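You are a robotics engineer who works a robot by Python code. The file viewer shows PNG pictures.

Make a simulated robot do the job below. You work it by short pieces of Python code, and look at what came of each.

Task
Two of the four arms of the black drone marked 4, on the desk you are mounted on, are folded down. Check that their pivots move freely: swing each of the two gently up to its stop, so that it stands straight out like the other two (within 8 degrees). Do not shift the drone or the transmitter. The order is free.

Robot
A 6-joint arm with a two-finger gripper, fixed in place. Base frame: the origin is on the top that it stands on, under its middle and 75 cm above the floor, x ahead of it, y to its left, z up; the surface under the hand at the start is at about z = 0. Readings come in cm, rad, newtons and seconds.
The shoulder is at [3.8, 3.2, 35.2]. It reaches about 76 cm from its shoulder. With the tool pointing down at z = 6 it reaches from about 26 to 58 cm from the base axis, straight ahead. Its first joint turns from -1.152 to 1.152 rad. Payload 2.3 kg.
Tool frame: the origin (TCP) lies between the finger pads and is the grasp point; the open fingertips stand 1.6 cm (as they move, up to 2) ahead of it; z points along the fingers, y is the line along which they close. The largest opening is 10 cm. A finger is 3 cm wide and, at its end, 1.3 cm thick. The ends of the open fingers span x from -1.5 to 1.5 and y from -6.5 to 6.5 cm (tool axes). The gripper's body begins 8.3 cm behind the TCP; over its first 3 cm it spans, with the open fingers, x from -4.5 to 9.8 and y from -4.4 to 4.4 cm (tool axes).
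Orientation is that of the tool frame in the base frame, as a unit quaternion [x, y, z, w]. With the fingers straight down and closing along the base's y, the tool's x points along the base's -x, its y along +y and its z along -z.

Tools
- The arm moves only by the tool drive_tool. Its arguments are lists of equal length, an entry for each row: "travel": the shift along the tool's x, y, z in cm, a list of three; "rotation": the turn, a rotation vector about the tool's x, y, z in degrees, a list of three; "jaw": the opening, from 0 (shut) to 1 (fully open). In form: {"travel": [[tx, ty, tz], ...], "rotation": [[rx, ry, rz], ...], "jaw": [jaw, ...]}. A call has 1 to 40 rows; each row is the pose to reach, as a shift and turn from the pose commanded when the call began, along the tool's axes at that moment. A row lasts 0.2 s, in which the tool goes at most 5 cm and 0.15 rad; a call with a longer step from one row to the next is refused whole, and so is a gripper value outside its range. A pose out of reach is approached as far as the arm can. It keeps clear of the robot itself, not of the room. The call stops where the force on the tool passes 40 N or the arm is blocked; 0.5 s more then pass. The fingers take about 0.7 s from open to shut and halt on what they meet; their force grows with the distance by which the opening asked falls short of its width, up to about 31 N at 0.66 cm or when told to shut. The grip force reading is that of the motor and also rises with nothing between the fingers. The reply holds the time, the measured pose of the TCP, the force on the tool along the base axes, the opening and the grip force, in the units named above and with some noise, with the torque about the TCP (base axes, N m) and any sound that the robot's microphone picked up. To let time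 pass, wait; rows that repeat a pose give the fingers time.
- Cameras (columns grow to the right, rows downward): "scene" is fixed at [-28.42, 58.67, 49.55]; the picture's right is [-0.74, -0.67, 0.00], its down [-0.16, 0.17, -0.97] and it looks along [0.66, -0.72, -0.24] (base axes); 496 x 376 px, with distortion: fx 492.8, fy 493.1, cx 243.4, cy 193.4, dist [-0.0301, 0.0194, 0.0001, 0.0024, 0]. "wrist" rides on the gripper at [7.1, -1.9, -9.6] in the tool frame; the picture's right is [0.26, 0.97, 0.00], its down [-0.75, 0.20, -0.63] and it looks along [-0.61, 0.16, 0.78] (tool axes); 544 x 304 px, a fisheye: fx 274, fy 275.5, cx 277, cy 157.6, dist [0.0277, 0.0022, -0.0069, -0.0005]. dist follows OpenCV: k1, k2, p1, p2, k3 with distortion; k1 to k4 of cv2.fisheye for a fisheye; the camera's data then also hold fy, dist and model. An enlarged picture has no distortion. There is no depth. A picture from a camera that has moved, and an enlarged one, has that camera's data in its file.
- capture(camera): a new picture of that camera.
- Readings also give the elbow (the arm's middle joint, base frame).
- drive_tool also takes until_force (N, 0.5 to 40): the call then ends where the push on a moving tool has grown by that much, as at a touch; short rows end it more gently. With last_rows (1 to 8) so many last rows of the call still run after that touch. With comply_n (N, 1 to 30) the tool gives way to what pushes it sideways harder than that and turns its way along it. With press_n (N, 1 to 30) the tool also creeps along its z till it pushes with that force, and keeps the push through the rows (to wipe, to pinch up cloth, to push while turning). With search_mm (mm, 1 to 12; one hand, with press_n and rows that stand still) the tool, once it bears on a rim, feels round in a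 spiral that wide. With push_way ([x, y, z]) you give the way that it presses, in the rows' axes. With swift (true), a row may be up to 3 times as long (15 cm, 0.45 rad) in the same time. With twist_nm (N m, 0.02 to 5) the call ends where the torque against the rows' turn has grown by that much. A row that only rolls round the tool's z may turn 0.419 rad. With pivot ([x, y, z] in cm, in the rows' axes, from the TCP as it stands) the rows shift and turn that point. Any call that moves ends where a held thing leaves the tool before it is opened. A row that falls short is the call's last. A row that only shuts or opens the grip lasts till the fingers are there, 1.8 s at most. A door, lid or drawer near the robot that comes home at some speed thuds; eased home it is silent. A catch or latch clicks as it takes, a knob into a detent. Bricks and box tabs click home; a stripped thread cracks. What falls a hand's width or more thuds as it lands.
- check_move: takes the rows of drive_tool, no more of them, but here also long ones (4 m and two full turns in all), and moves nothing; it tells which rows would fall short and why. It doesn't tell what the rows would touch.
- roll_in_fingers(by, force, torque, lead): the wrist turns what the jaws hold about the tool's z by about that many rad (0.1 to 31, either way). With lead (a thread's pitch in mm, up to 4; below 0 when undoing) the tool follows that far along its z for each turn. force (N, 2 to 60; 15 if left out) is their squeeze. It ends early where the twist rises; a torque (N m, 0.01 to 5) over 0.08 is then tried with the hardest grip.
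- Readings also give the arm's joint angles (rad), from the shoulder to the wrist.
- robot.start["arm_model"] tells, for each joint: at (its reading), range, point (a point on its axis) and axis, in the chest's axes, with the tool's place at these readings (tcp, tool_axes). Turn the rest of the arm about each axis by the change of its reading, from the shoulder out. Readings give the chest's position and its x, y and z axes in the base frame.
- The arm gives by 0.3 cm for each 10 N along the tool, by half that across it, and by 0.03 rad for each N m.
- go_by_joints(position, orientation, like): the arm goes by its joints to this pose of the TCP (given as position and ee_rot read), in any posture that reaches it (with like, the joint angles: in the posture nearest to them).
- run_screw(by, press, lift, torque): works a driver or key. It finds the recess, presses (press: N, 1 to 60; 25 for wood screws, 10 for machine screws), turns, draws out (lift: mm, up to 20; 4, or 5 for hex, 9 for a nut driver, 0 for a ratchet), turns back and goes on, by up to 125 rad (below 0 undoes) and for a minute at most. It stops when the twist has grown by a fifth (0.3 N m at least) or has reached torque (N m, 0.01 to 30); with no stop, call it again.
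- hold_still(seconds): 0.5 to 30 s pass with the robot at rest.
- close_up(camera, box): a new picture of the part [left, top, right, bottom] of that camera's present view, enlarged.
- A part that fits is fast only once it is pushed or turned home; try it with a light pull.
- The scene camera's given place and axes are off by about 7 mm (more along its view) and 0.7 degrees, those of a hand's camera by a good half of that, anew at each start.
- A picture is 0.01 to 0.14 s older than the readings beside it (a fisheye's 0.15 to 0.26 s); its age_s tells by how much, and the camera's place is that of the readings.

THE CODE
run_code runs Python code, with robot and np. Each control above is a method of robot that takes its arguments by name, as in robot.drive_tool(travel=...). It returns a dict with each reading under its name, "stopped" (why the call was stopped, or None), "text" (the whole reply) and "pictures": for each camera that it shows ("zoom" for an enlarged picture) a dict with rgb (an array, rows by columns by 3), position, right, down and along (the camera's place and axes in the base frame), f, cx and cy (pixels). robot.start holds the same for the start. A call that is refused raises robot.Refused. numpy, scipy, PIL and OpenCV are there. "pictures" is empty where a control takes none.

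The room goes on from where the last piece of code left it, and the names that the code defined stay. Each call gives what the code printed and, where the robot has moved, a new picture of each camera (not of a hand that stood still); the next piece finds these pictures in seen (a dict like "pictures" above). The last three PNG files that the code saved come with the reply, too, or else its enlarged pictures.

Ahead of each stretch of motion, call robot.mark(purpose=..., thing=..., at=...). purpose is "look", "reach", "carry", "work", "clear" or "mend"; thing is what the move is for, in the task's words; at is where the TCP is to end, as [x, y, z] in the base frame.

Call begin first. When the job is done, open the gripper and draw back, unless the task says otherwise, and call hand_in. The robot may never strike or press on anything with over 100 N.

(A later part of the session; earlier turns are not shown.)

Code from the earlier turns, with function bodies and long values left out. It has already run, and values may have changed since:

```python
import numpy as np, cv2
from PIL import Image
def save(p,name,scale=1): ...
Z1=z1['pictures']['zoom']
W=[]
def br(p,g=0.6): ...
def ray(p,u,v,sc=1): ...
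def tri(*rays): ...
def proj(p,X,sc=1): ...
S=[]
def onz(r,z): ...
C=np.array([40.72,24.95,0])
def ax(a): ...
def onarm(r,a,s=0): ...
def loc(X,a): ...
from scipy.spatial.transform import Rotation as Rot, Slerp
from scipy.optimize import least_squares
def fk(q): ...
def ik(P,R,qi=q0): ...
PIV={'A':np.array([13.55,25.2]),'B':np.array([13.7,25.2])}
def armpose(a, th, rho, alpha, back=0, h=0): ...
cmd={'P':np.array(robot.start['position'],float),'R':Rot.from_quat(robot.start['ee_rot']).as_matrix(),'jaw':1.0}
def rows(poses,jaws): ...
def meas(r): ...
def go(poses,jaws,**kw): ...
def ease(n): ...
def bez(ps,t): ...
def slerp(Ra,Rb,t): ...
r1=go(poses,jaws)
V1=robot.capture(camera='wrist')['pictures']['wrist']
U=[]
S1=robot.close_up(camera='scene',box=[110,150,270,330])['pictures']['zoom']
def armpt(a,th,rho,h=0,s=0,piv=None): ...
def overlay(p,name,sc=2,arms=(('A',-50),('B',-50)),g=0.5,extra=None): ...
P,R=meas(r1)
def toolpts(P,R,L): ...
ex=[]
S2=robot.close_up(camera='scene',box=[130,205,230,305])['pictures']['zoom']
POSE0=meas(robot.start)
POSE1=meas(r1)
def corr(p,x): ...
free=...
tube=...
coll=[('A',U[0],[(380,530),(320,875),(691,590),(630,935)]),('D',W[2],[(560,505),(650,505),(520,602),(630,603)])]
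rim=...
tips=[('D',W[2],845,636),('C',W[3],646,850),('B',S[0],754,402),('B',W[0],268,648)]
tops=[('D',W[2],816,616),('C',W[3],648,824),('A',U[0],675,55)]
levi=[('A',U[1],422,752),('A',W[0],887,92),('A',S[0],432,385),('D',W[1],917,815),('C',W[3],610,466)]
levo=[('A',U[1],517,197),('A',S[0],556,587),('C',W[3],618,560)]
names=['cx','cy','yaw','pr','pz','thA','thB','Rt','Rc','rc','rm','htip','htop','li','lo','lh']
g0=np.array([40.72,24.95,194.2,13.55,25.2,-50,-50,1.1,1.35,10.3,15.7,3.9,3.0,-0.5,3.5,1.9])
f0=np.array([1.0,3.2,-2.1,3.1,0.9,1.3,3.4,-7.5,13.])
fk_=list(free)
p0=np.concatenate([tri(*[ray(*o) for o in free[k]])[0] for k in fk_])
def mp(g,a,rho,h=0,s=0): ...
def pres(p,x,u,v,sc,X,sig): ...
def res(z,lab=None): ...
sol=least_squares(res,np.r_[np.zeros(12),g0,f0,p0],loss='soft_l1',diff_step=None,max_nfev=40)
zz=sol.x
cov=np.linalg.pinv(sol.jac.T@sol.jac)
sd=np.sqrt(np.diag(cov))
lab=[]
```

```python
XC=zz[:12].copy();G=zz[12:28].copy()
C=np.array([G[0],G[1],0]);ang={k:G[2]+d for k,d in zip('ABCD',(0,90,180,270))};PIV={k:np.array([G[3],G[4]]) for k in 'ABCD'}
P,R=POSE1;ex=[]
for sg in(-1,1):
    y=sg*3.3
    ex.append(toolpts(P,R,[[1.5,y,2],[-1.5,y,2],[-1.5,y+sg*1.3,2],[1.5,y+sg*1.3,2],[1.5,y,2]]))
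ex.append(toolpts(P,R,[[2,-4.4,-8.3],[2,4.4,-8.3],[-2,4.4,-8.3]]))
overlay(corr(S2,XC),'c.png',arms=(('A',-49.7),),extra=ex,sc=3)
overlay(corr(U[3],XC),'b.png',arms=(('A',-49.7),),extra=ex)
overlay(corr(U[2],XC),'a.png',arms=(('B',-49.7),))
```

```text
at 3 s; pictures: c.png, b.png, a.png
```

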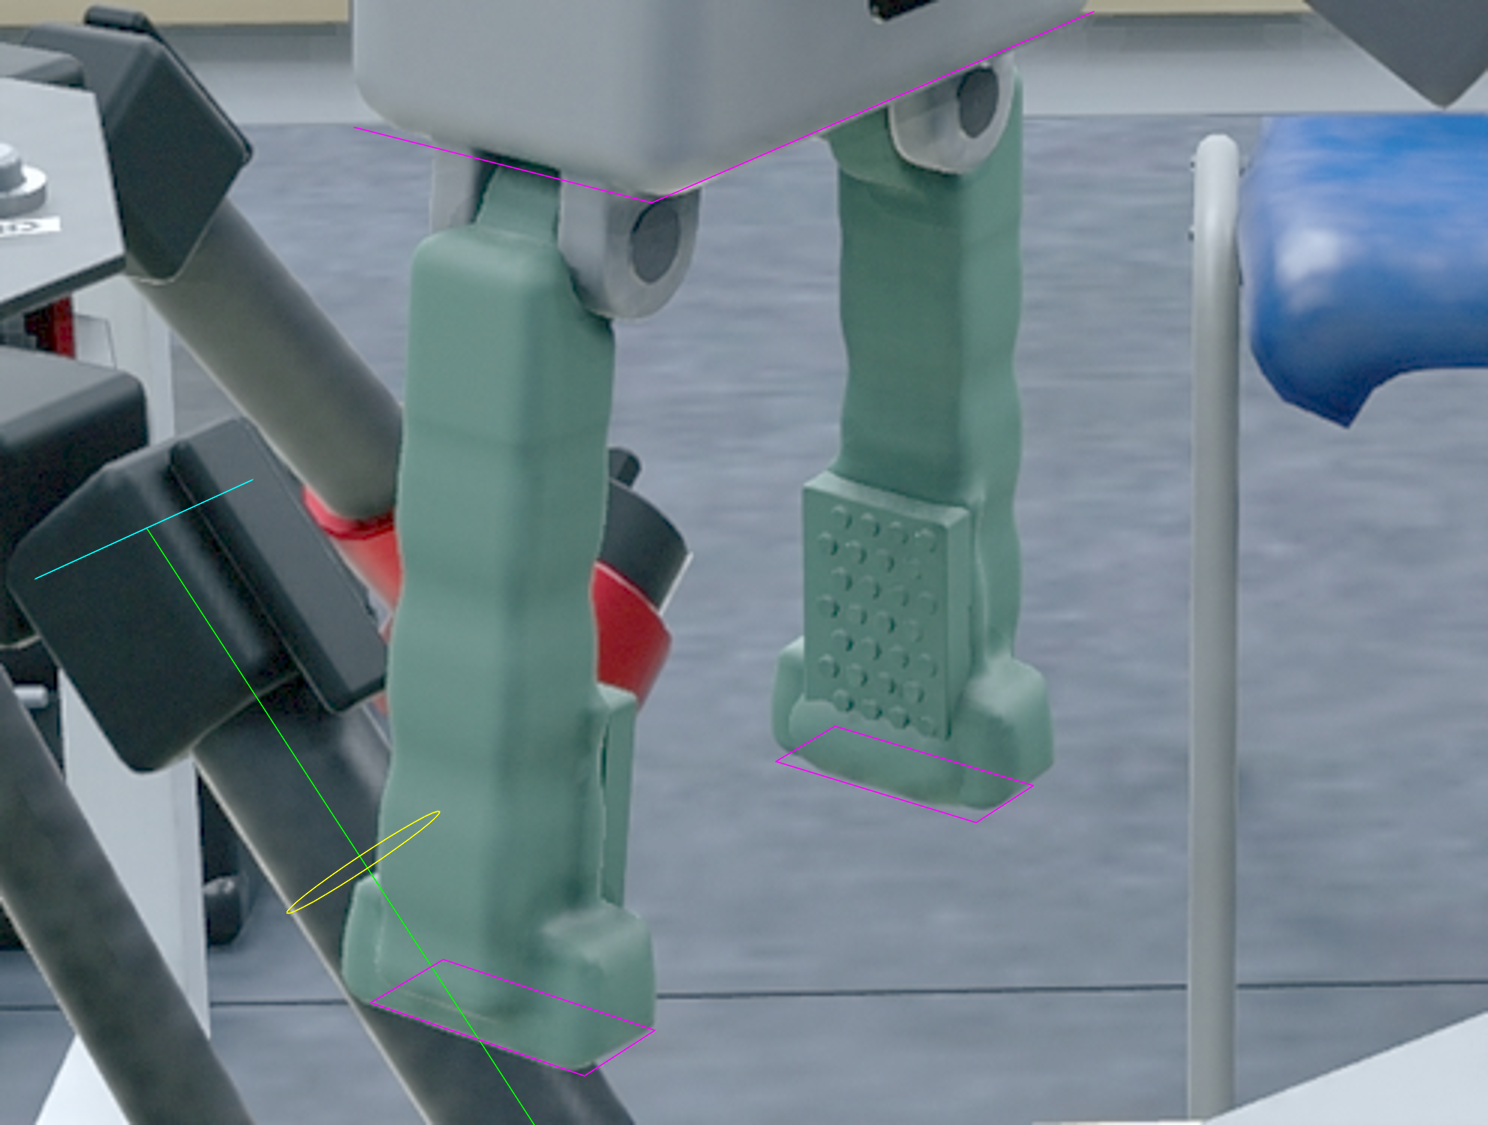

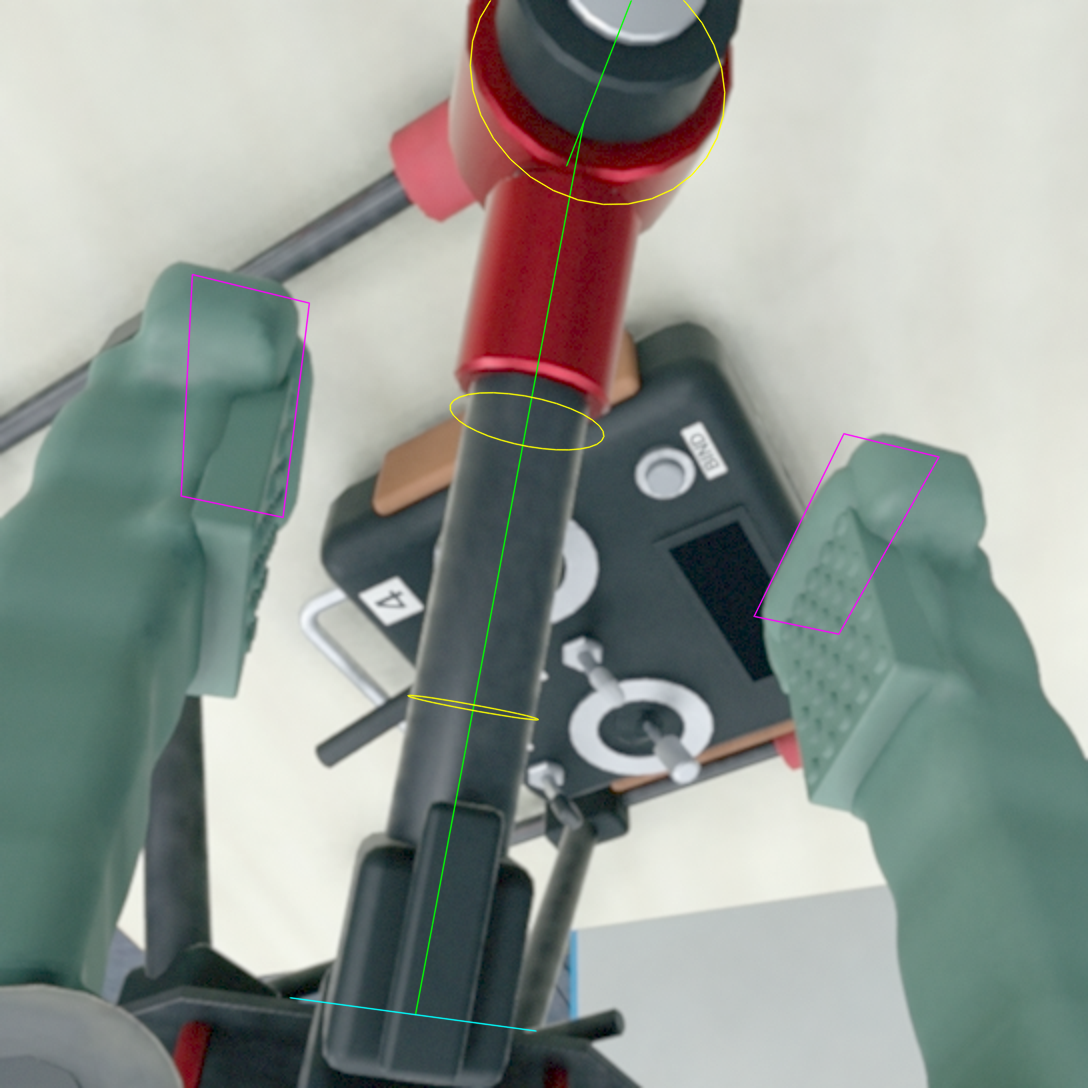

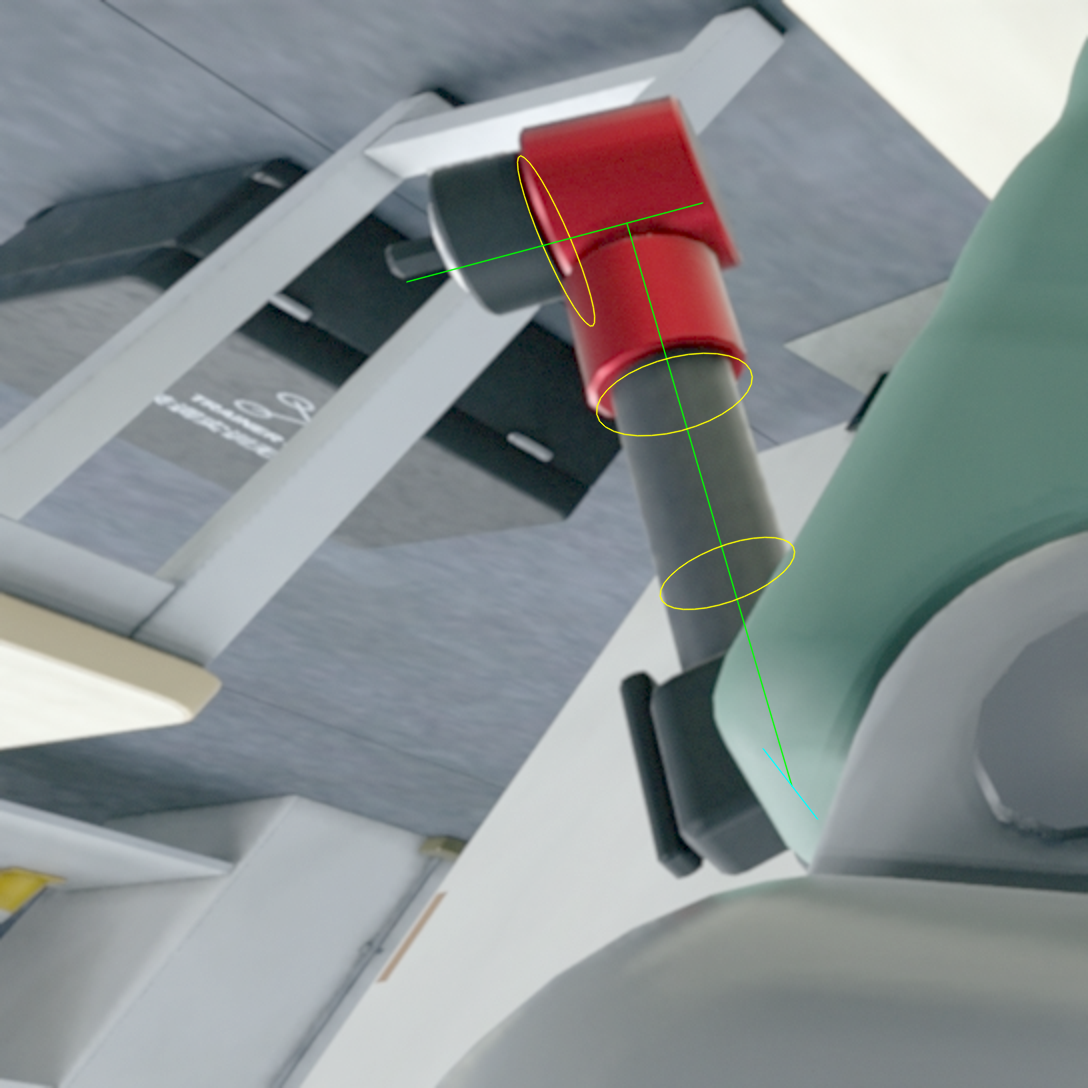

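```python
RHO,AL,BK,TH0=11.3,45,-0.4,-49.7
for th in(TH0,-40,-25,0,3):
    P,R=armpose('A',th,RHO,AL,BK);print(th,P,ik(P,R,np.array(r1['joint angles']))[0])
Pg,Rg=armpose('A',TH0,RHO,AL,BK)
ts=ease(7)
ctrl=[cmd['P'],Pg-Rg[:,2]*4.5,Pg]
poses=[(bez(ctrl,t),slerp(cmd['R'],Rg,t*1.5)) for t in ts];jaws=[0.62-0.16*t for t in ts]
poses+=[(Pg,Rg)]*3;jaws+=[0.36,0.25,0.25]
ck=robot.check_move(**rows(poses,jaws));print(ck['text'])
if 'every row' in ck['text']:
    robot.mark(purpose='reach',thing='the near folded arm of drone 4',at=[round(float(v),1) for v in Pg])
    r2=go(poses,jaws)
```

```text
-49.7 [21.31 20.   15.79] [-0.78  0.47  0.    2.49 -0.37  0.12  0.91]
-40 [19.93 19.65 17.15] [-0.75  0.45  0.    2.4   0.12  0.37  0.39]
-25 [18.3  19.25 19.66] [-0.69  0.46  0.    2.25  0.22  0.76  0.26]
0 [17.13 18.95 24.53] [-0.62  0.59  0.    1.98  0.27  1.33  0.21]
3 [17.13 18.96 25.14] [-0.61  0.61  0.    1.95  0.27  1.4   0.2 ]
every row is in reach
time_s: 5.9
position: [21.27, 20.19, 15.8]
ee_rot: [-0.123, 0.992, 0.006, 0.039]
wrist_force: [-0.4, 0.6, -0.8]
mean force: [0.08, -0.39, 0.11]
moment: [0.02, 0.0, 0.01]
opening: 2.5
gripper_force: 0.1
joint angles: [-0.785, 0.473, 0.0, 2.489, -0.326, 0.117, 0.862]
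elbow: [14.69, 14.73, 60.55]
joints allow a turn about the tool's z of: [2.094, -4.014]
chest position: [-0.02, -0.02, 35.25]
chest axes: [[1.0, 0.0, 0.0], [0.0, 1.0, 0.0], [0.0, 0.0, 1.0]]
err [-0.04  0.19  0.01] [0.08 0.21 0.13]
at 6 s; pictures: scene, wrist
```

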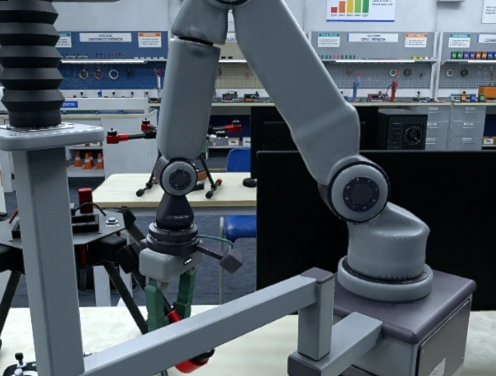

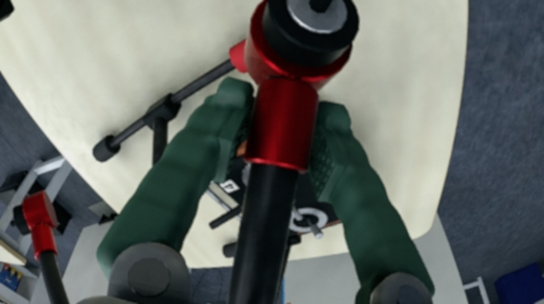

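```python
POSE2=meas(r2)
V2=robot.close_up(camera='wrist',box=[205,50,365,210])['pictures']['zoom'];V2['pose']=POSE2
S3=robot.close_up(camera='scene',box=[120,240,230,376])['pictures']['zoom']
overlay(corr(V2,XC),'a.png',arms=(('A',-49.7),),extra=[toolpts(*POSE2,[[x,0,x] for x in(-3,0,3)])],g=0.6);overlay(corr(S3,XC),'b.png',arms=(('A',-49.7),),sc=3)
```

```text
at 6 s; pictures: a.png, b.png
```

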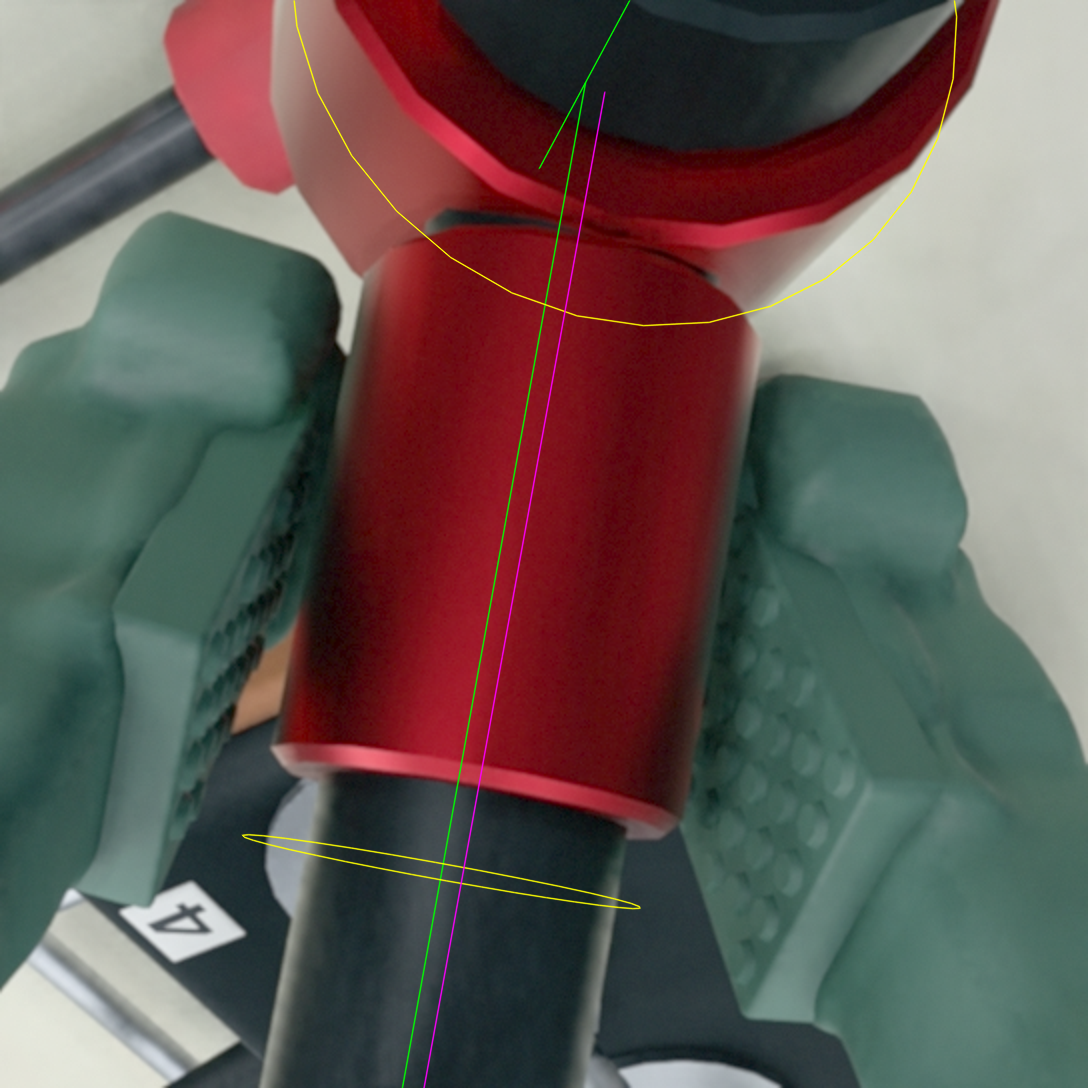

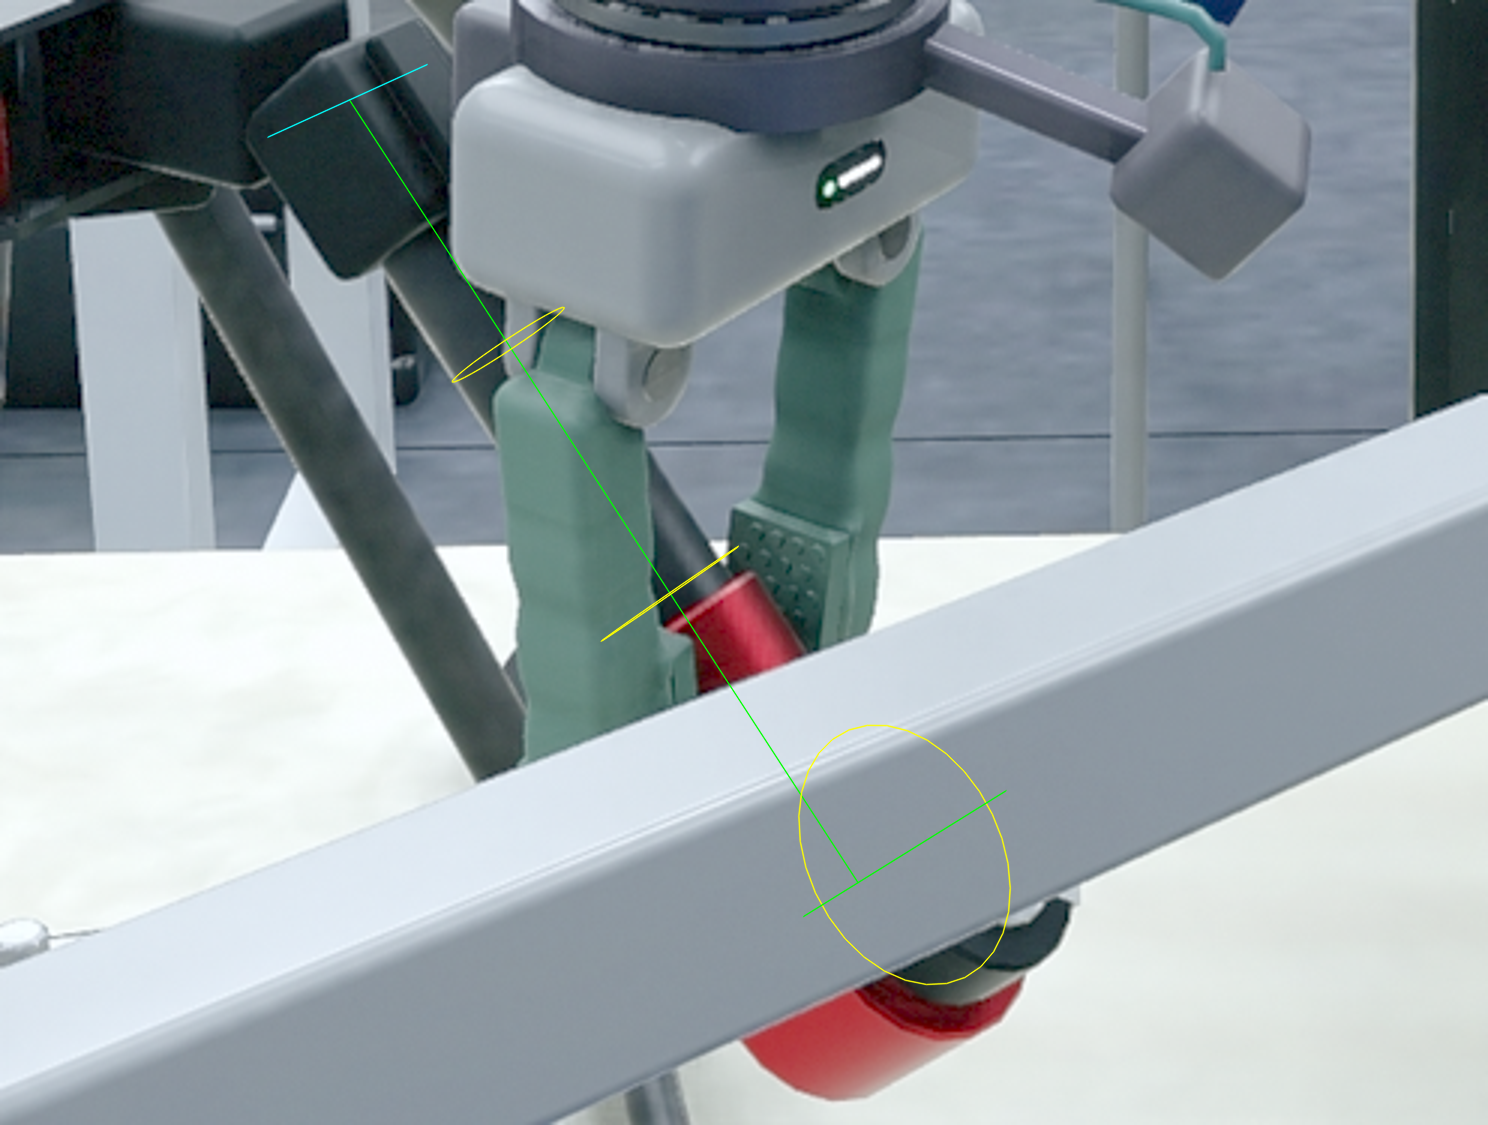

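```python
robot.mark(purpose='reach',thing='the near folded arm of drone 4',at=[round(float(v),1) for v in Pg])
JG=0.18
r3=go([(Pg,Rg)]*2,[JG]*2)
def swing(a,t0,t1,n,rho,al,bk,jaw,prof=None,**kw):
    ts=np.arange(1,n+1)/n if prof is None else prof
    return go([armpose(a,t0+(t1-t0)*t,rho,al,bk) for t in ts],[jaw]*len(ts),**kw)
def soft(n,k=2):
    v=np.minimum(1,np.minimum(np.arange(1,n+1),np.arange(n,0,-1))/(k+1));return np.cumsum(v)/v.sum()
def state(r,a,al):
    P,R=meas(r);e,n=ax(a);l=loc(P,a);d=np.array([l[0],l[2]])-PIV[a]
    x=R[:,0];thr=np.degrees(np.arctan2(x[2],x@e))-al
    F=np.array(r.get('mean force',r['wrist_force']));t=np.radians(thr);u=np.cos(t)*e+np.sin(t)*np.array([0,0,1]);w=-np.sin(t)*e+np.cos(t)*np.array([0,0,1])
    print('hand angle',round(thr,1),'tcp angle',round(np.degrees(np.arctan2(d[1],d[0])),1),'rad',round(np.hypot(*d),2),'side',round(l[1],2),'F(u,w,n)',np.array([F@u,F@w,F@n]),'M_n',round(float(np.array(r['moment'])@n),2))
    return thr
state(r3,'A',AL)
if r3['gripper_force']>6:
    robot.mark(purpose='work',thing='the near folded arm of drone 4',at=[round(float(v),1) for v in armpose('A',0,RHO,AL,BK)[0]])
    r4=swing('A',TH0,-5,20,RHO,AL,BK,JG,prof=soft(20),until_force=8)
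    state(r4,'A',AL)
```

```text
time_s: 7.1
position: [21.26, 20.19, 15.8]
ee_rot: [-0.123, 0.992, 0.006, 0.039]
wrist_force: [0.9, -0.7, -0.1]
mean force: [0.23, -0.51, 0.15]
moment: [0.02, -0.01, 0.0]
opening: 2.5
gripper_force: 28.3
joint angles: [-0.785, 0.473, 0.0, 2.489, -0.325, 0.117, 0.86]
elbow: [14.69, 14.73, 60.55]
joints allow a turn about the tool's z of: [2.094, -4.014]
chest position: [-0.02, -0.02, 35.25]
chest axes: [[1.0, 0.0, 0.0], [0.0, 1.0, 0.0], [0.0, 0.0, 1.0]]
err [-0.05  0.19  0.01] [0.08 0.21 0.13]
hand angle -49.5 tcp angle -51.1 rad 11.58 side -0.2 F(u,w,n) [-0.18  0.02  0.55] M_n 0.01
time_s: 11.4
position: [16.98, 18.83, 23.38]
ee_rot: [-0.116, 0.933, -0.042, -0.339]
wrist_force: [-3.0, -1.2, -1.7]
moment: [0.03, 0.0, 0.03]
opening: 2.5
gripper_force: 28.5
joint angles: [-0.634, 0.55, 0.0, 2.042, 0.264, 1.218, 0.211]
elbow: [18.39, 13.38, 59.34]
joints allow a turn about the tool's z of: [2.793, -3.142]
chest position: [-0.02, -0.02, 35.25]
chest axes: [[1.0, 0.0, 0.0], [0.0, 1.0, 0.0], [0.0, 0.0, 1.0]]
err [-0.22 -0.14 -0.14] [ 0.03 -0.06  0.16]
hand angle -5.1 tcp angle -6.9 rad 11.84 side 0.09 F(u,w,n) [ 3.34 -1.41  0.44] M_n 0.01
at 11 s; pictures: scene, wrist
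```

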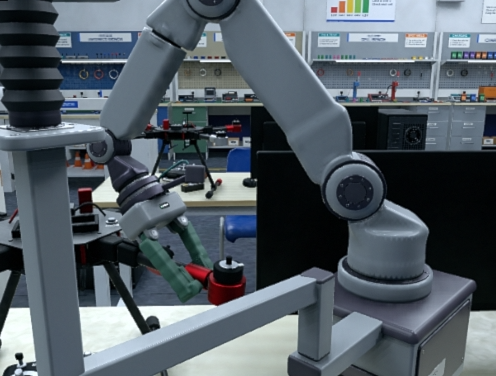

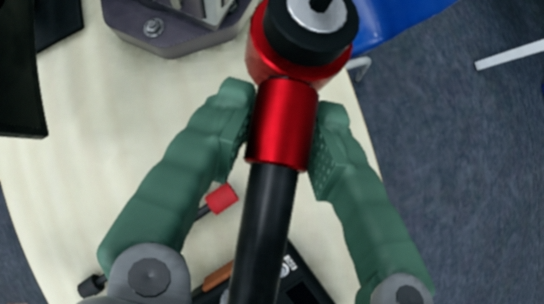

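```python
S4=robot.close_up(camera='scene',box=[60,190,260,330])['pictures']['zoom']
def overlay2(p,name,arms,sc=2,g=0.5):
    ex=[];T=np.linspace(0,2*np.pi,33)
    pp=dict(zip(fk_,zz[37:].reshape(-1,3)))
    ex.append([pp['A2'],pp['A1'],pp['B1']])
    for k in('sA','sD','bind'): ex.append([pp[k]+0.3*np.array([np.cos(t),np.sin(t),0]) for t in T])
    for a,th in arms:
        ex.append([armpt(a,th,r) for r in np.linspace(0,G[10],10)]);ex.append([armpt(a,th,G[10],h) for h in(-1.5,G[11])])
        ex.append([armpt(a,th,G[10]+2.2*np.cos(t),1.4,2.2*np.sin(t)) for t in T])
    overlay(corr(p,XC),name,arms=(),extra=ex,sc=sc,g=g)
overlay2(S4,'a.png',[('A',-5),('B',-49.7)],sc=3)
def tipangle(p,u,v,sc,a):
    r=ray(corr(p,XC),u,v,sc);ths=np.linspace(-60,15,751)
    d=[np.linalg.norm(np.cross(armpt(a,t,G[10],G[11])-r[0],r[1])) for t in ths];i=int(np.argmin(d));return ths[i],d[i]
```

```text
at 11 s; pictures: a.png
```

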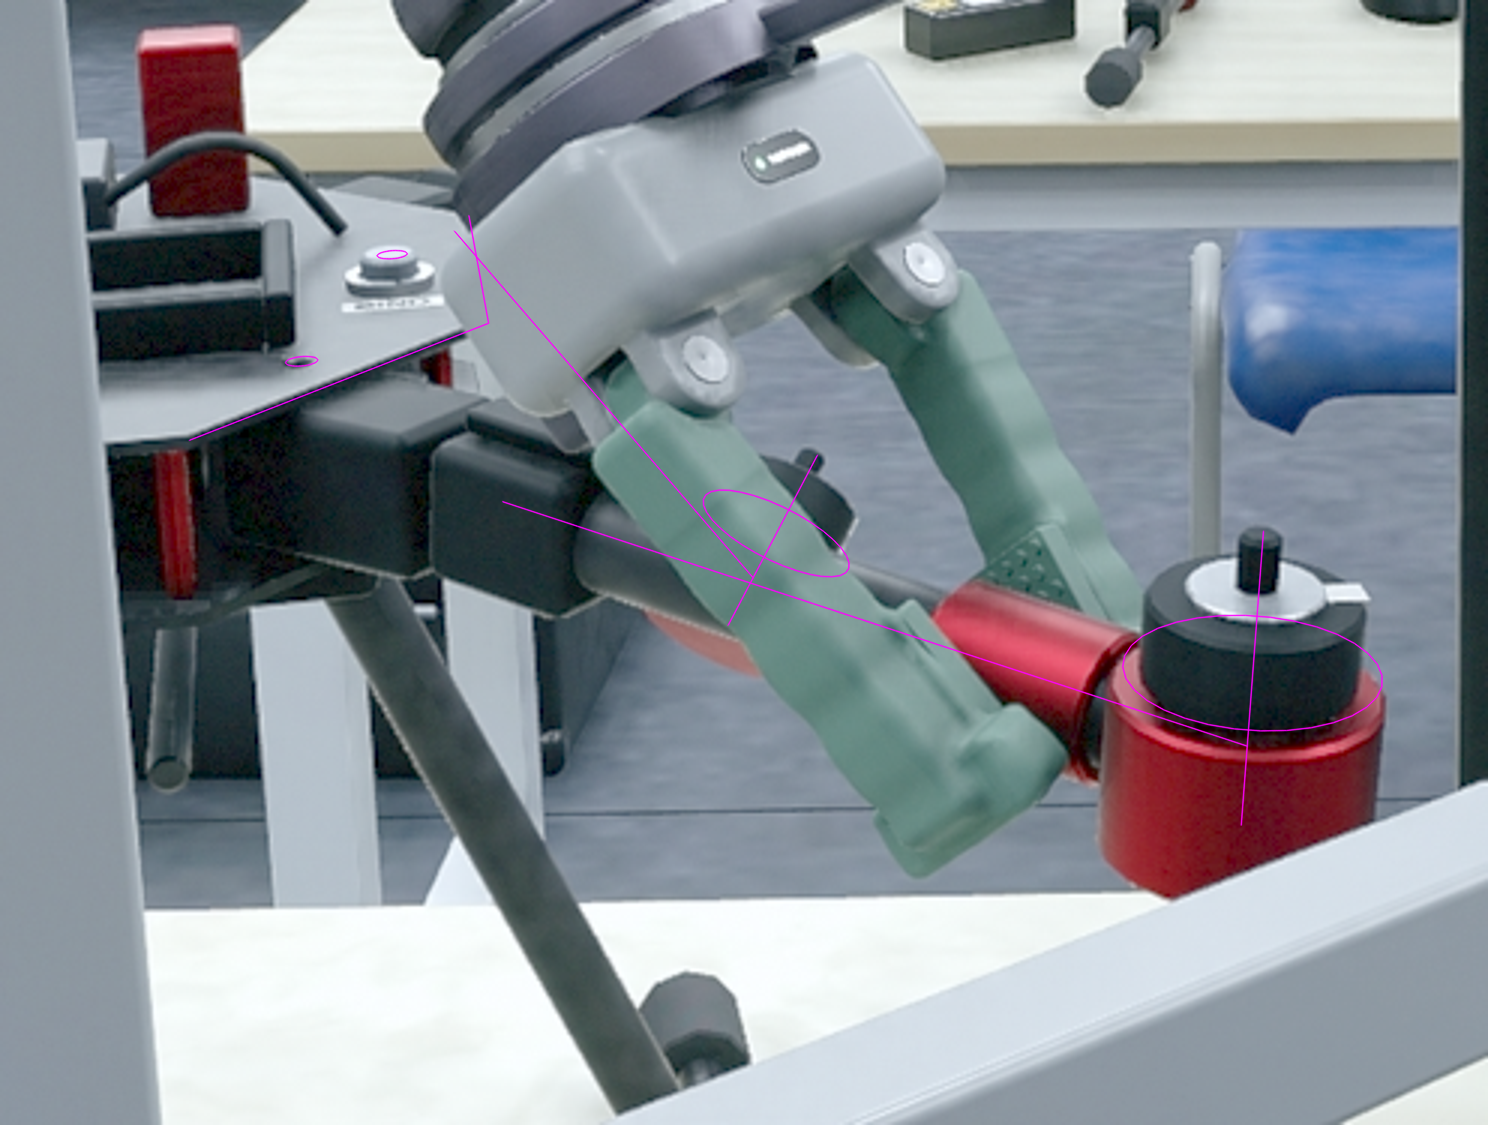

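```python
robot.mark(purpose='work',thing='the near folded arm of drone 4',at=[round(float(v),1) for v in armpose('A',0,RHO,AL,BK)[0]])
ths=np.r_[-4,-2.8,-1.8,np.arange(-1.0,2.6,0.5)]
r5=go([armpose('A',t,RHO+min(0.08,0.03*(i+1)),AL,BK) for i,t in enumerate(ths)],[JG]*len(ths),until_force=2.5)
state(r5,'A',AL)
S5=robot.close_up(camera='scene',box=[60,190,260,330])['pictures']['zoom']
overlay2(S5,'a.png',[('A',0)],sc=3)
```

```text
time_s: 13.1
position: [17.04, 18.96, 24.24]
ee_rot: [-0.113, 0.919, -0.046, -0.374]
wrist_force: [0.3, -1.7, 1.0]
moment: [0.0, 0.08, 0.02]
opening: 2.5
gripper_force: 28.3
joint angles: [-0.623, 0.578, 0.0, 1.993, 0.271, 1.316, 0.206]
elbow: [19.01, 13.69, 58.71]
joints allow a turn about the tool's z of: [2.793, -3.142]
chest position: [-0.02, -0.02, 35.25]
chest axes: [[1.0, 0.0, 0.0], [0.0, 1.0, 0.0], [0.0, 0.0, 1.0]]
heard: click
stopped in row 6: the force on the tool changed by as much as was asked; the commanded pose now lies on the row's line, as far along as the tool got
err [-0.01  0.02 -0.8 ] [ 0.78 -3.12  0.01]
hand angle -0.7 tcp angle -2.8 rad 11.68 side -0.03 F(u,w,n) [0.11 1.   1.72] M_n -0.08
at 13 s; pictures: scene, wrist, a.png
```

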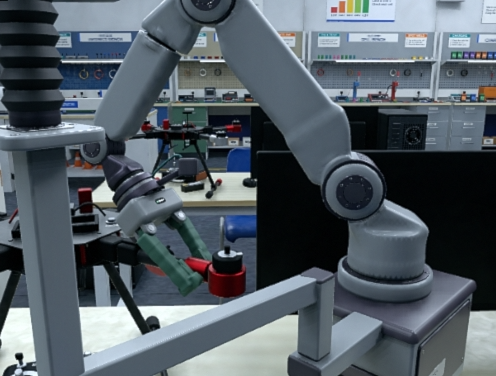

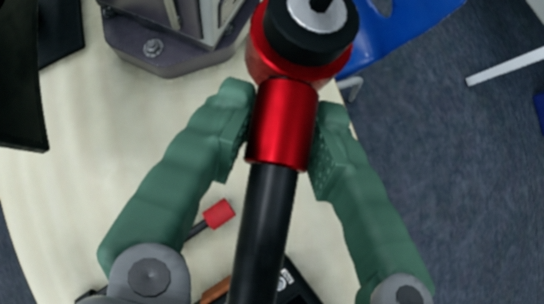

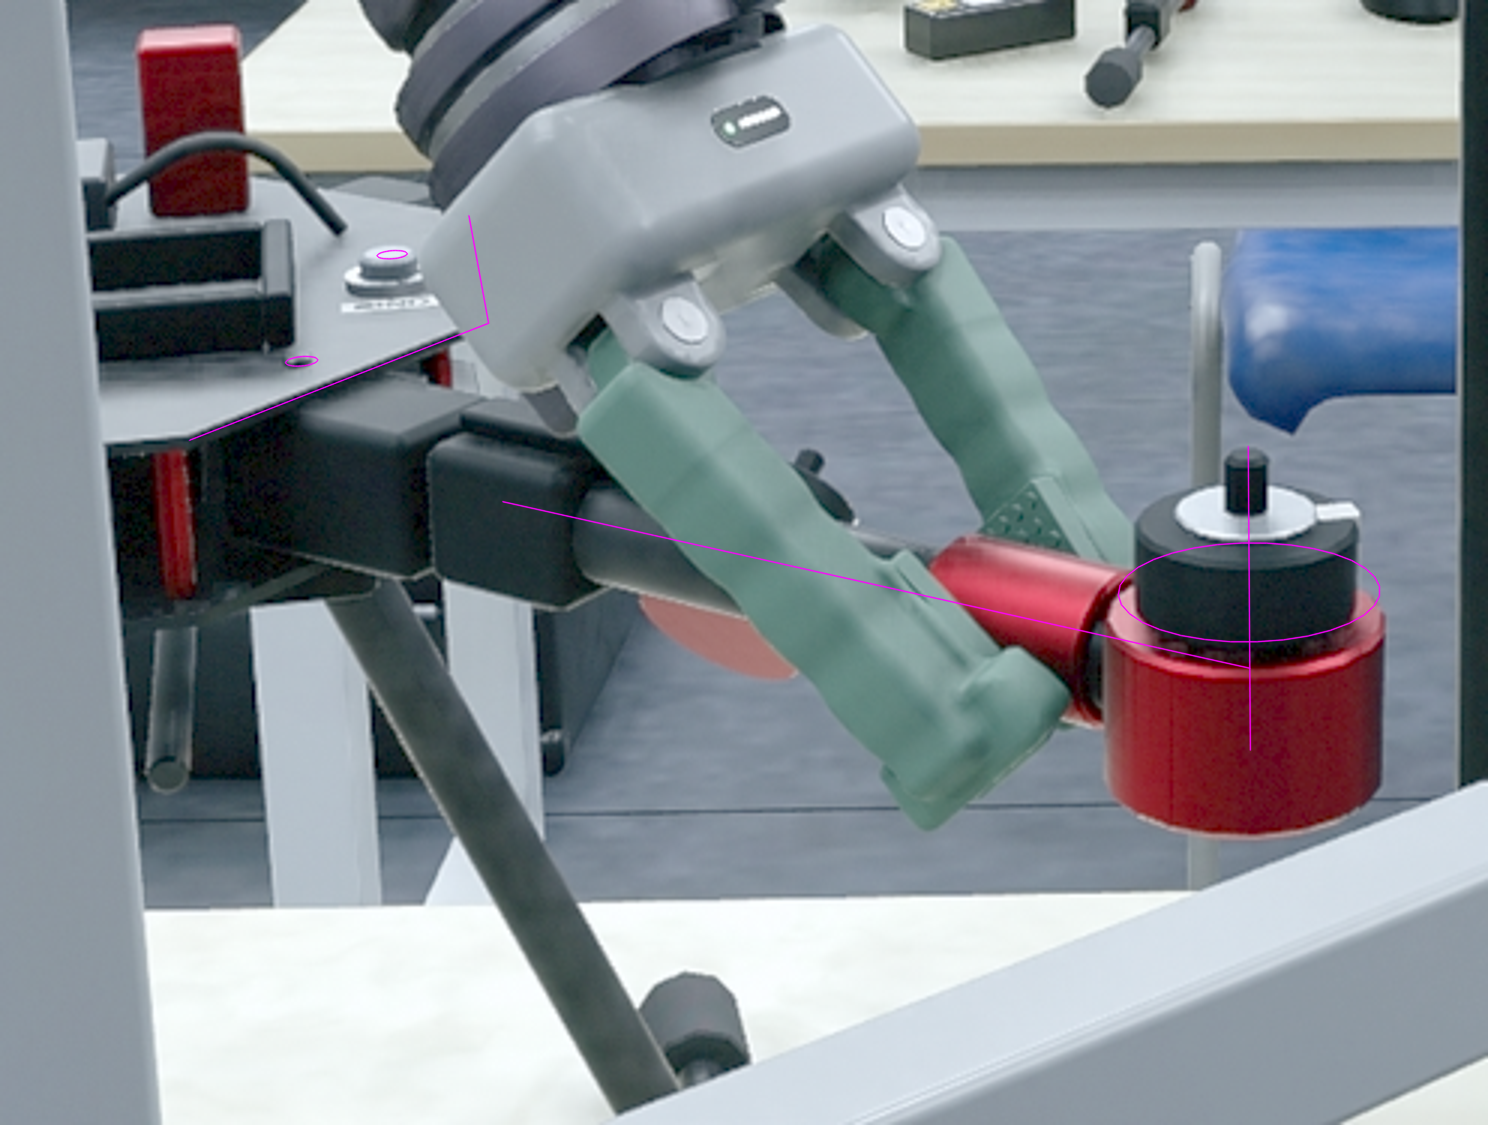

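```python
print('A angle',tipangle(S5,1247,456,3,'A'))
POSE5=meas(r5);V5=seen['wrist'];V5['pose']=POSE5
sc0=corr(robot.start['pictures']['scene'],XC)
print('monitor corner',tri(ray(sc0,257,313),ray(corr(V5,XC),48,150)))
Xm=tri(ray(sc0,257,313),ray(corr(V5,XC),48,150))[0]
o,d=ray(sc0,257,152);print('top',o+d*np.linalg.norm((Xm-o)[:2])/np.linalg.norm(d[:2]))
print('red block top',tri(ray(corr(Z1,XC),263,68,2),ray(corr(W[0],XC),690,1000,2)))
# obstacle points of the drone
def obst(thA,thB):
    O=[]
    for a,th in(('A',thA),('B',thB),('C',0),('D',0)):
        for r in np.arange(-3,14.5,0.7): O.append(np.r_[armpt(a,th if r>-1 else 0,r),2.1 if r<3.8 else(1.05 if r<10.3 else 1.35)])
        for h in(-0.8,0.5): O.append(np.r_[armpt(a,th,G[10],h),2.4])
        O.append(np.r_[armpt(a,th,G[10],2.2),2.0])
    for x in np.arange(-10,10.1,1.5):
        for y in np.arange(-10,10.1,1.5):
            if np.hypot(x,y)<10: O.append([C[0]+x,C[1]+y,26,1.2]); 
            if np.hypot(x,y)<9: O.append([C[0]+x,C[1]+y,30,2.0])
    O.append([48,24,36,3.5])
    return np.array(O)
def handpts(jaw):
    H=[];y0=jaw*5
    for sg in(-1,1):
        for z in np.arange(-8,2.1,1):
            yi=3+(y0-3)*(z+8)/10
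            for x in(-1.5,0,1.5):
                for dy in(0,1.5): H.append([x,sg*(yi+dy),z])
    for z in(-8.3,-11,-14,-18):
        for x in(-4.5,0,4.5)+((7,9.8) if z>-12 else()):
            for y in(-4.4,0,4.4): H.append([x,y,z])
    return np.array(H,float)
def clear(poses,jaws,O):
    out=[]
    for (P,R),j in zip(poses,jaws):
        H=P+handpts(j)@R.T;out.append((np.linalg.norm(H[:,None]-O[None,:,:3],axis=2)-O[:,3]).min())
    return np.array(out)
RB,ALB,BKB=11.8,25,-0.2
PgB,RgB=armpose('B',TH0,RB,ALB,BKB);PpB=PgB-RgB[:,2]*6.5
P0,R0_=cmd['P'],cmd['R']
print(np.degrees(Rot.from_matrix(R0_.T@RgB).magnitude()))
ctrl=[P0,P0+[0.5,0.1,17],[26,4,36],PgB-RgB[:,2]*19,PpB]
tt=np.linspace(0,1,400);cv=np.array([bez(ctrl,t) for t in tt]);sl=np.r_[0,np.cumsum(np.linalg.norm(np.diff(cv,axis=0),axis=1))];print(sl[-1])
n=22;ss=soft(n,4)
rs=np.r_[np.zeros(3),soft(n-4,2),1]
poses=[(P0,R0_)]*2+[(bez(ctrl,np.interp(s*sl[-1],sl,tt)),slerp(R0_,RgB,q)) for s,q in zip(ss,rs)]
jaws=[0.45,0.58]+[0.6]*n
cl=clear(poses,jaws,obst(0,TH0));q=np.array(r5['joint angles'])
for (P,R),c in zip(poses,cl):
    q=ik(P,R,q)[0];print(P,round(c,1),q)
print(robot.check_move(**rows(poses,jaws))['text'])
```

```text
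A angle (np.float64(-0.5999999999999943), np.float64(0.049371986227318955))
monitor corner (array([25.9 , -3.46,  6.63]), [0.04093044436036534, 0.04093044436036047])
top [26.05 -3.34 36.3 ]
red block top (array([45.01, 18.66, 30.78]), [0.4758206487410326, 0.47582064874102636])
108.69952240391305
49.67542011333128
[17.04 18.96 24.24] 0.1 [-0.62  0.58  0.    1.99  0.27  1.31  0.21]
[17.04 18.96 24.24] 0.1 [-0.62  0.58  0.    1.99  0.27  1.31  0.21]
[17.06 18.96 24.79] 0.7 [-0.62  0.57  0.    1.99  0.27  1.33  0.21]
[17.12 18.91 25.89] 1.4 [-0.62  0.54  0.    1.98  0.26  1.37  0.22]
[17.29 18.73 27.53] 1.4 [-0.61  0.5   0.    1.96  0.26  1.42  0.23]
[17.69 18.24 29.64] 1.9 [-0.6   0.44  0.    1.94  0.24  1.48  0.21]
[18.6  17.13 31.99] 3.6 [-0.58  0.37  0.    1.91  0.2   1.55  0.15]
[19.99 15.54 33.74] 5.4 [-0.53  0.31  0.    1.89  0.15  1.58  0.03]
[21.75 13.71 34.81] 7.0 [-0.48  0.27  0.    1.86  0.1   1.59 -0.11]
[23.72 11.86 35.32] 8.5 [-0.41  0.25  0.    1.84  0.06  1.58 -0.27]
[25.82 10.07 35.44] 9.6 [-0.35  0.24  0.    1.81  0.04  1.56 -0.42]
[28.    8.39 35.28] 10.2 [-0.28  0.25  0.    1.79  0.02  1.52 -0.59]
[30.24  6.82 34.89] 9.9 [-0.21  0.27  0.    1.75  0.02  1.47 -0.75]
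[32.52  5.38 34.33] 9.8 [-0.15  0.3   0.    1.72  0.03  1.43 -0.91]
[34.83  4.07 33.59] 9.5 [-0.09  0.35  0.    1.67  0.05  1.38 -1.08]
[37.17  2.91 32.68] 8.5 [-0.03  0.4   0.    1.62  0.08  1.35 -1.24]
[39.5   1.92 31.58] 7.7 [ 0.02  0.46  0.    1.56  0.13  1.31 -1.4 ]
[41.78  1.15 30.24] 7.2 [ 0.06  0.54  0.    1.5   0.18  1.29 -1.56]
[43.94  0.67 28.59] 6.6 [ 0.09  0.62  0.    1.43  0.23  1.27 -1.71]
[45.77  0.61 26.54] 6.1 [ 0.12  0.7   0.    1.37  0.3   1.24 -1.86]
[46.76  0.94 24.61] 5.5 [ 0.13  0.76  0.    1.36  0.36  1.21 -2.01]
[47.1   1.42 23.07] 4.5 [ 0.14  0.8   0.    1.36  0.41  1.18 -2.12]
[47.13  1.83 22.04] 3.8 [ 0.14  0.82  0.    1.37  0.44  1.15 -2.17]
[47.09  2.05 21.54] 3.4 [ 0.13  0.83  0.    1.38  0.44  1.14 -2.18]
every row is in reach
at 13 s; pictures: scene, wrist
```

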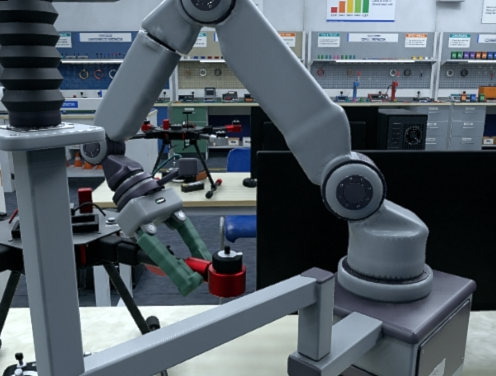

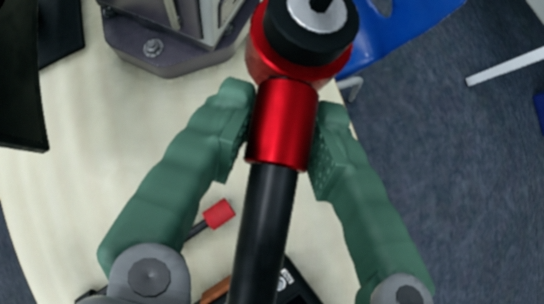

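```python
MON=np.array([np.r_[np.array([26,-3.4])+s*np.array([-0.74,-0.67]),z,1.5] for s in np.arange(0,30,1.5) for z in np.arange(6,36.5,1.5)])
ctrl=[P0,P0+[0.5,0.1,18],[27,8,37],PgB-RgB[:,2]*20,PpB,]
cv=np.array([bez(ctrl,t) for t in tt]); cv=np.vstack([cv,np.linspace(PpB,PgB,60)[1:]])
sl=np.r_[0,np.cumsum(np.linalg.norm(np.diff(cv,axis=0),axis=1))];print(sl[-1])
n=25
v=np.r_[0.2,0.4,0.6,0.8,np.ones(12),0.92,0.82,0.7,0.6,0.5,0.42,0.32,0.22,0.1];ss=np.cumsum(v)/v.sum()
rs=np.r_[np.zeros(3),soft(17,2),np.ones(5)]
poses=[(P0,R0_)]*2+[(np.array([np.interp(s*sl[-1],sl,cv[:,k]) for k in range(3)]),slerp(R0_,RgB,q)) for s,q in zip(ss,rs)]
jaws=[0.45,0.58]+[0.6]*(n-5)+[0.58,0.54,0.5,0.46,0.42]
cl=clear(poses,jaws,obst(0,TH0));cm=clear(poses,jaws,MON);q=np.array(r5['joint angles'])
def linkclear(q):
    J=fk(q)[2];L=np.vstack([np.linspace(J[i],J[j],12) for i,j in((1,3),(3,4),(4,5),(5,6))])
    return (np.linalg.norm(L[:,None]-MON[None,:,:3],axis=2)-1.5).min()
for (P,R),c,m in zip(poses,cl,cm):
    q=ik(P,R,q)[0];print(P,round(c,1),round(m,1),round(linkclear(q),1))
for th in(-35,-20,0,2):
    P,R=armpose('B',th,RB,ALB,BKB);q=ik(P,R,q)[0];print(th,P,clear([(P,R)],[0.2],MON),round(linkclear(q),1))
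rw=rows(poses,jaws)
print(max(np.linalg.norm(np.diff(np.array(rw['travel']),axis=0),axis=1)),max(Rot.from_matrix(a[1].T@b[1]).magnitude() for a,b in zip(poses[:-1],poses[1:])))
```

```text
57.02613998467123
[17.04 18.96 24.24] 0.1 17.9 17.8
[17.04 18.96 24.24] 0.1 17.9 17.8
[17.06 18.96 24.85] 0.7 17.9 17.8
[17.13 18.92 26.08] 1.4 17.8 17.8
[17.33 18.77 27.9 ] 1.5 17.6 17.7
[17.82 18.34 30.26] 2.4 17.1 17.7
[18.95 17.32 32.9 ] 4.5 15.7 17.6
[20.73 15.75 34.82] 6.6 13.7 17.3
[22.94 13.92 35.87] 8.3 11.3 17.0
[25.32 12.04 36.25] 9.1 9.2 16.6
[27.78 10.21 36.19] 9.4 8.1 16.2
[30.27  8.46 35.82] 9.0 8.3 15.8
[32.78  6.81 35.21] 8.6 8.9 15.3
[35.3   5.27 34.37] 8.9 8.0 14.8
[37.8   3.85 33.32] 8.1 7.8 14.2
[40.27  2.59 32.02] 7.5 9.3 13.5
[42.66  1.56 30.4 ] 7.0 11.0 12.7
[44.83  0.89 28.36] 6.6 12.9 11.7
[46.37  0.8  26.01] 5.9 14.5 10.8
[47.07  1.25 23.65] 4.9 15.4 10.0
[47.1   2.   21.65] 3.4 15.7 9.5
[46.92  2.74 19.98] 2.2 15.8 9.3
[46.76  3.36 18.58] 1.6 15.8 9.1
[46.63  3.89 17.41] 1.4 15.8 8.9
[46.53  4.28 16.52] 1.2 15.8 8.7
[46.46  4.56 15.91] 1.0 15.8 8.6
[46.43  4.68 15.63] 0.8 15.8 8.5
-35 [46.94  2.66 17.85] [15.79] 10.5
-20 [47.3   1.23 20.58] [15.78] 12.2
0 [47.48  0.47 24.63] [15.8] 13.9
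2 [47.48  0.47 25.05] [15.8] 14.0
3.065124565421337 0.12647763741957527
at 13 s; pictures: none, as the robot has not moved
```

```python
robot.mark(purpose='clear',thing='the near arm of drone 4',at=[round(float(v),1) for v in P0])
r6=go(poses[:1],[0.58])
S6=robot.close_up(camera='scene',box=[60,190,260,330])['pictures']['zoom']
if r6['opening']>4.5:
    robot.mark(purpose='reach',thing='the far folded arm of drone 4',at=[round(float(v),1) for v in PgB])
    r7=go(poses[2:],jaws[2:])
    POSE7=meas(r7)
    V7=robot.close_up(camera='wrist',box=[185,30,385,230])['pictures']['zoom'];V7['pose']=POSE7
    S7=robot.close_up(camera='scene',box=[60,190,260,330])['pictures']['zoom']
    overlay(corr(V7,XC),'a.png',arms=(('B',-49.7),),extra=[toolpts(*POSE7,[[x,0,x*0.466-0.2] for x in(-3,0,3)])],g=0.6)
    overlay2(S7,'b.png',[('A',0),('B',TH0)],sc=3)
```

```text
time_s: 13.9
position: [17.01, 19.0, 24.25]
ee_rot: [-0.113, 0.919, -0.046, -0.374]
wrist_force: [-0.8, 0.1, -0.3]
mean force: [0.0, -0.33, 0.8]
moment: [0.0, -0.02, 0.0]
opening: 5.76
gripper_force: 0.0
joint angles: [-0.623, 0.579, 0.0, 1.995, 0.271, 1.312, 0.204]
elbow: [19.02, 13.61, 58.67]
joints allow a turn about the tool's z of: [2.793, -3.142]
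chest position: [-0.02, -0.02, 35.25]
chest axes: [[1.0, 0.0, 0.0], [0.0, 1.0, 0.0], [0.0, 0.0, 1.0]]
err [-0.03  0.04  0.01] [0. 0. 0.]
time_s: 19.3
position: [46.49, 4.69, 15.47]
ee_rot: [0.771, -0.599, -0.171, -0.131]
wrist_force: [0.1, 0.6, -0.2]
moment: [0.0, 0.02, 0.02]
opening: 4.22
gripper_force: 0.1
joint angles: [0.082, 0.932, 0.0, 1.461, 0.504, 0.965, -2.236]
elbow: [30.57, -2.51, 50.77]
joints allow a turn about the tool's z of: [5.236, -0.698]
chest position: [-0.02, -0.02, 35.25]
chest axes: [[1.0, 0.0, 0.0], [0.0, 1.0, 0.0], [0.0, 0.0, 1.0]]
err [ 0.06  0.01 -0.16] [0.14 0.2  0.34]
at 19 s; pictures: scene, wrist, a.png, b.png
```

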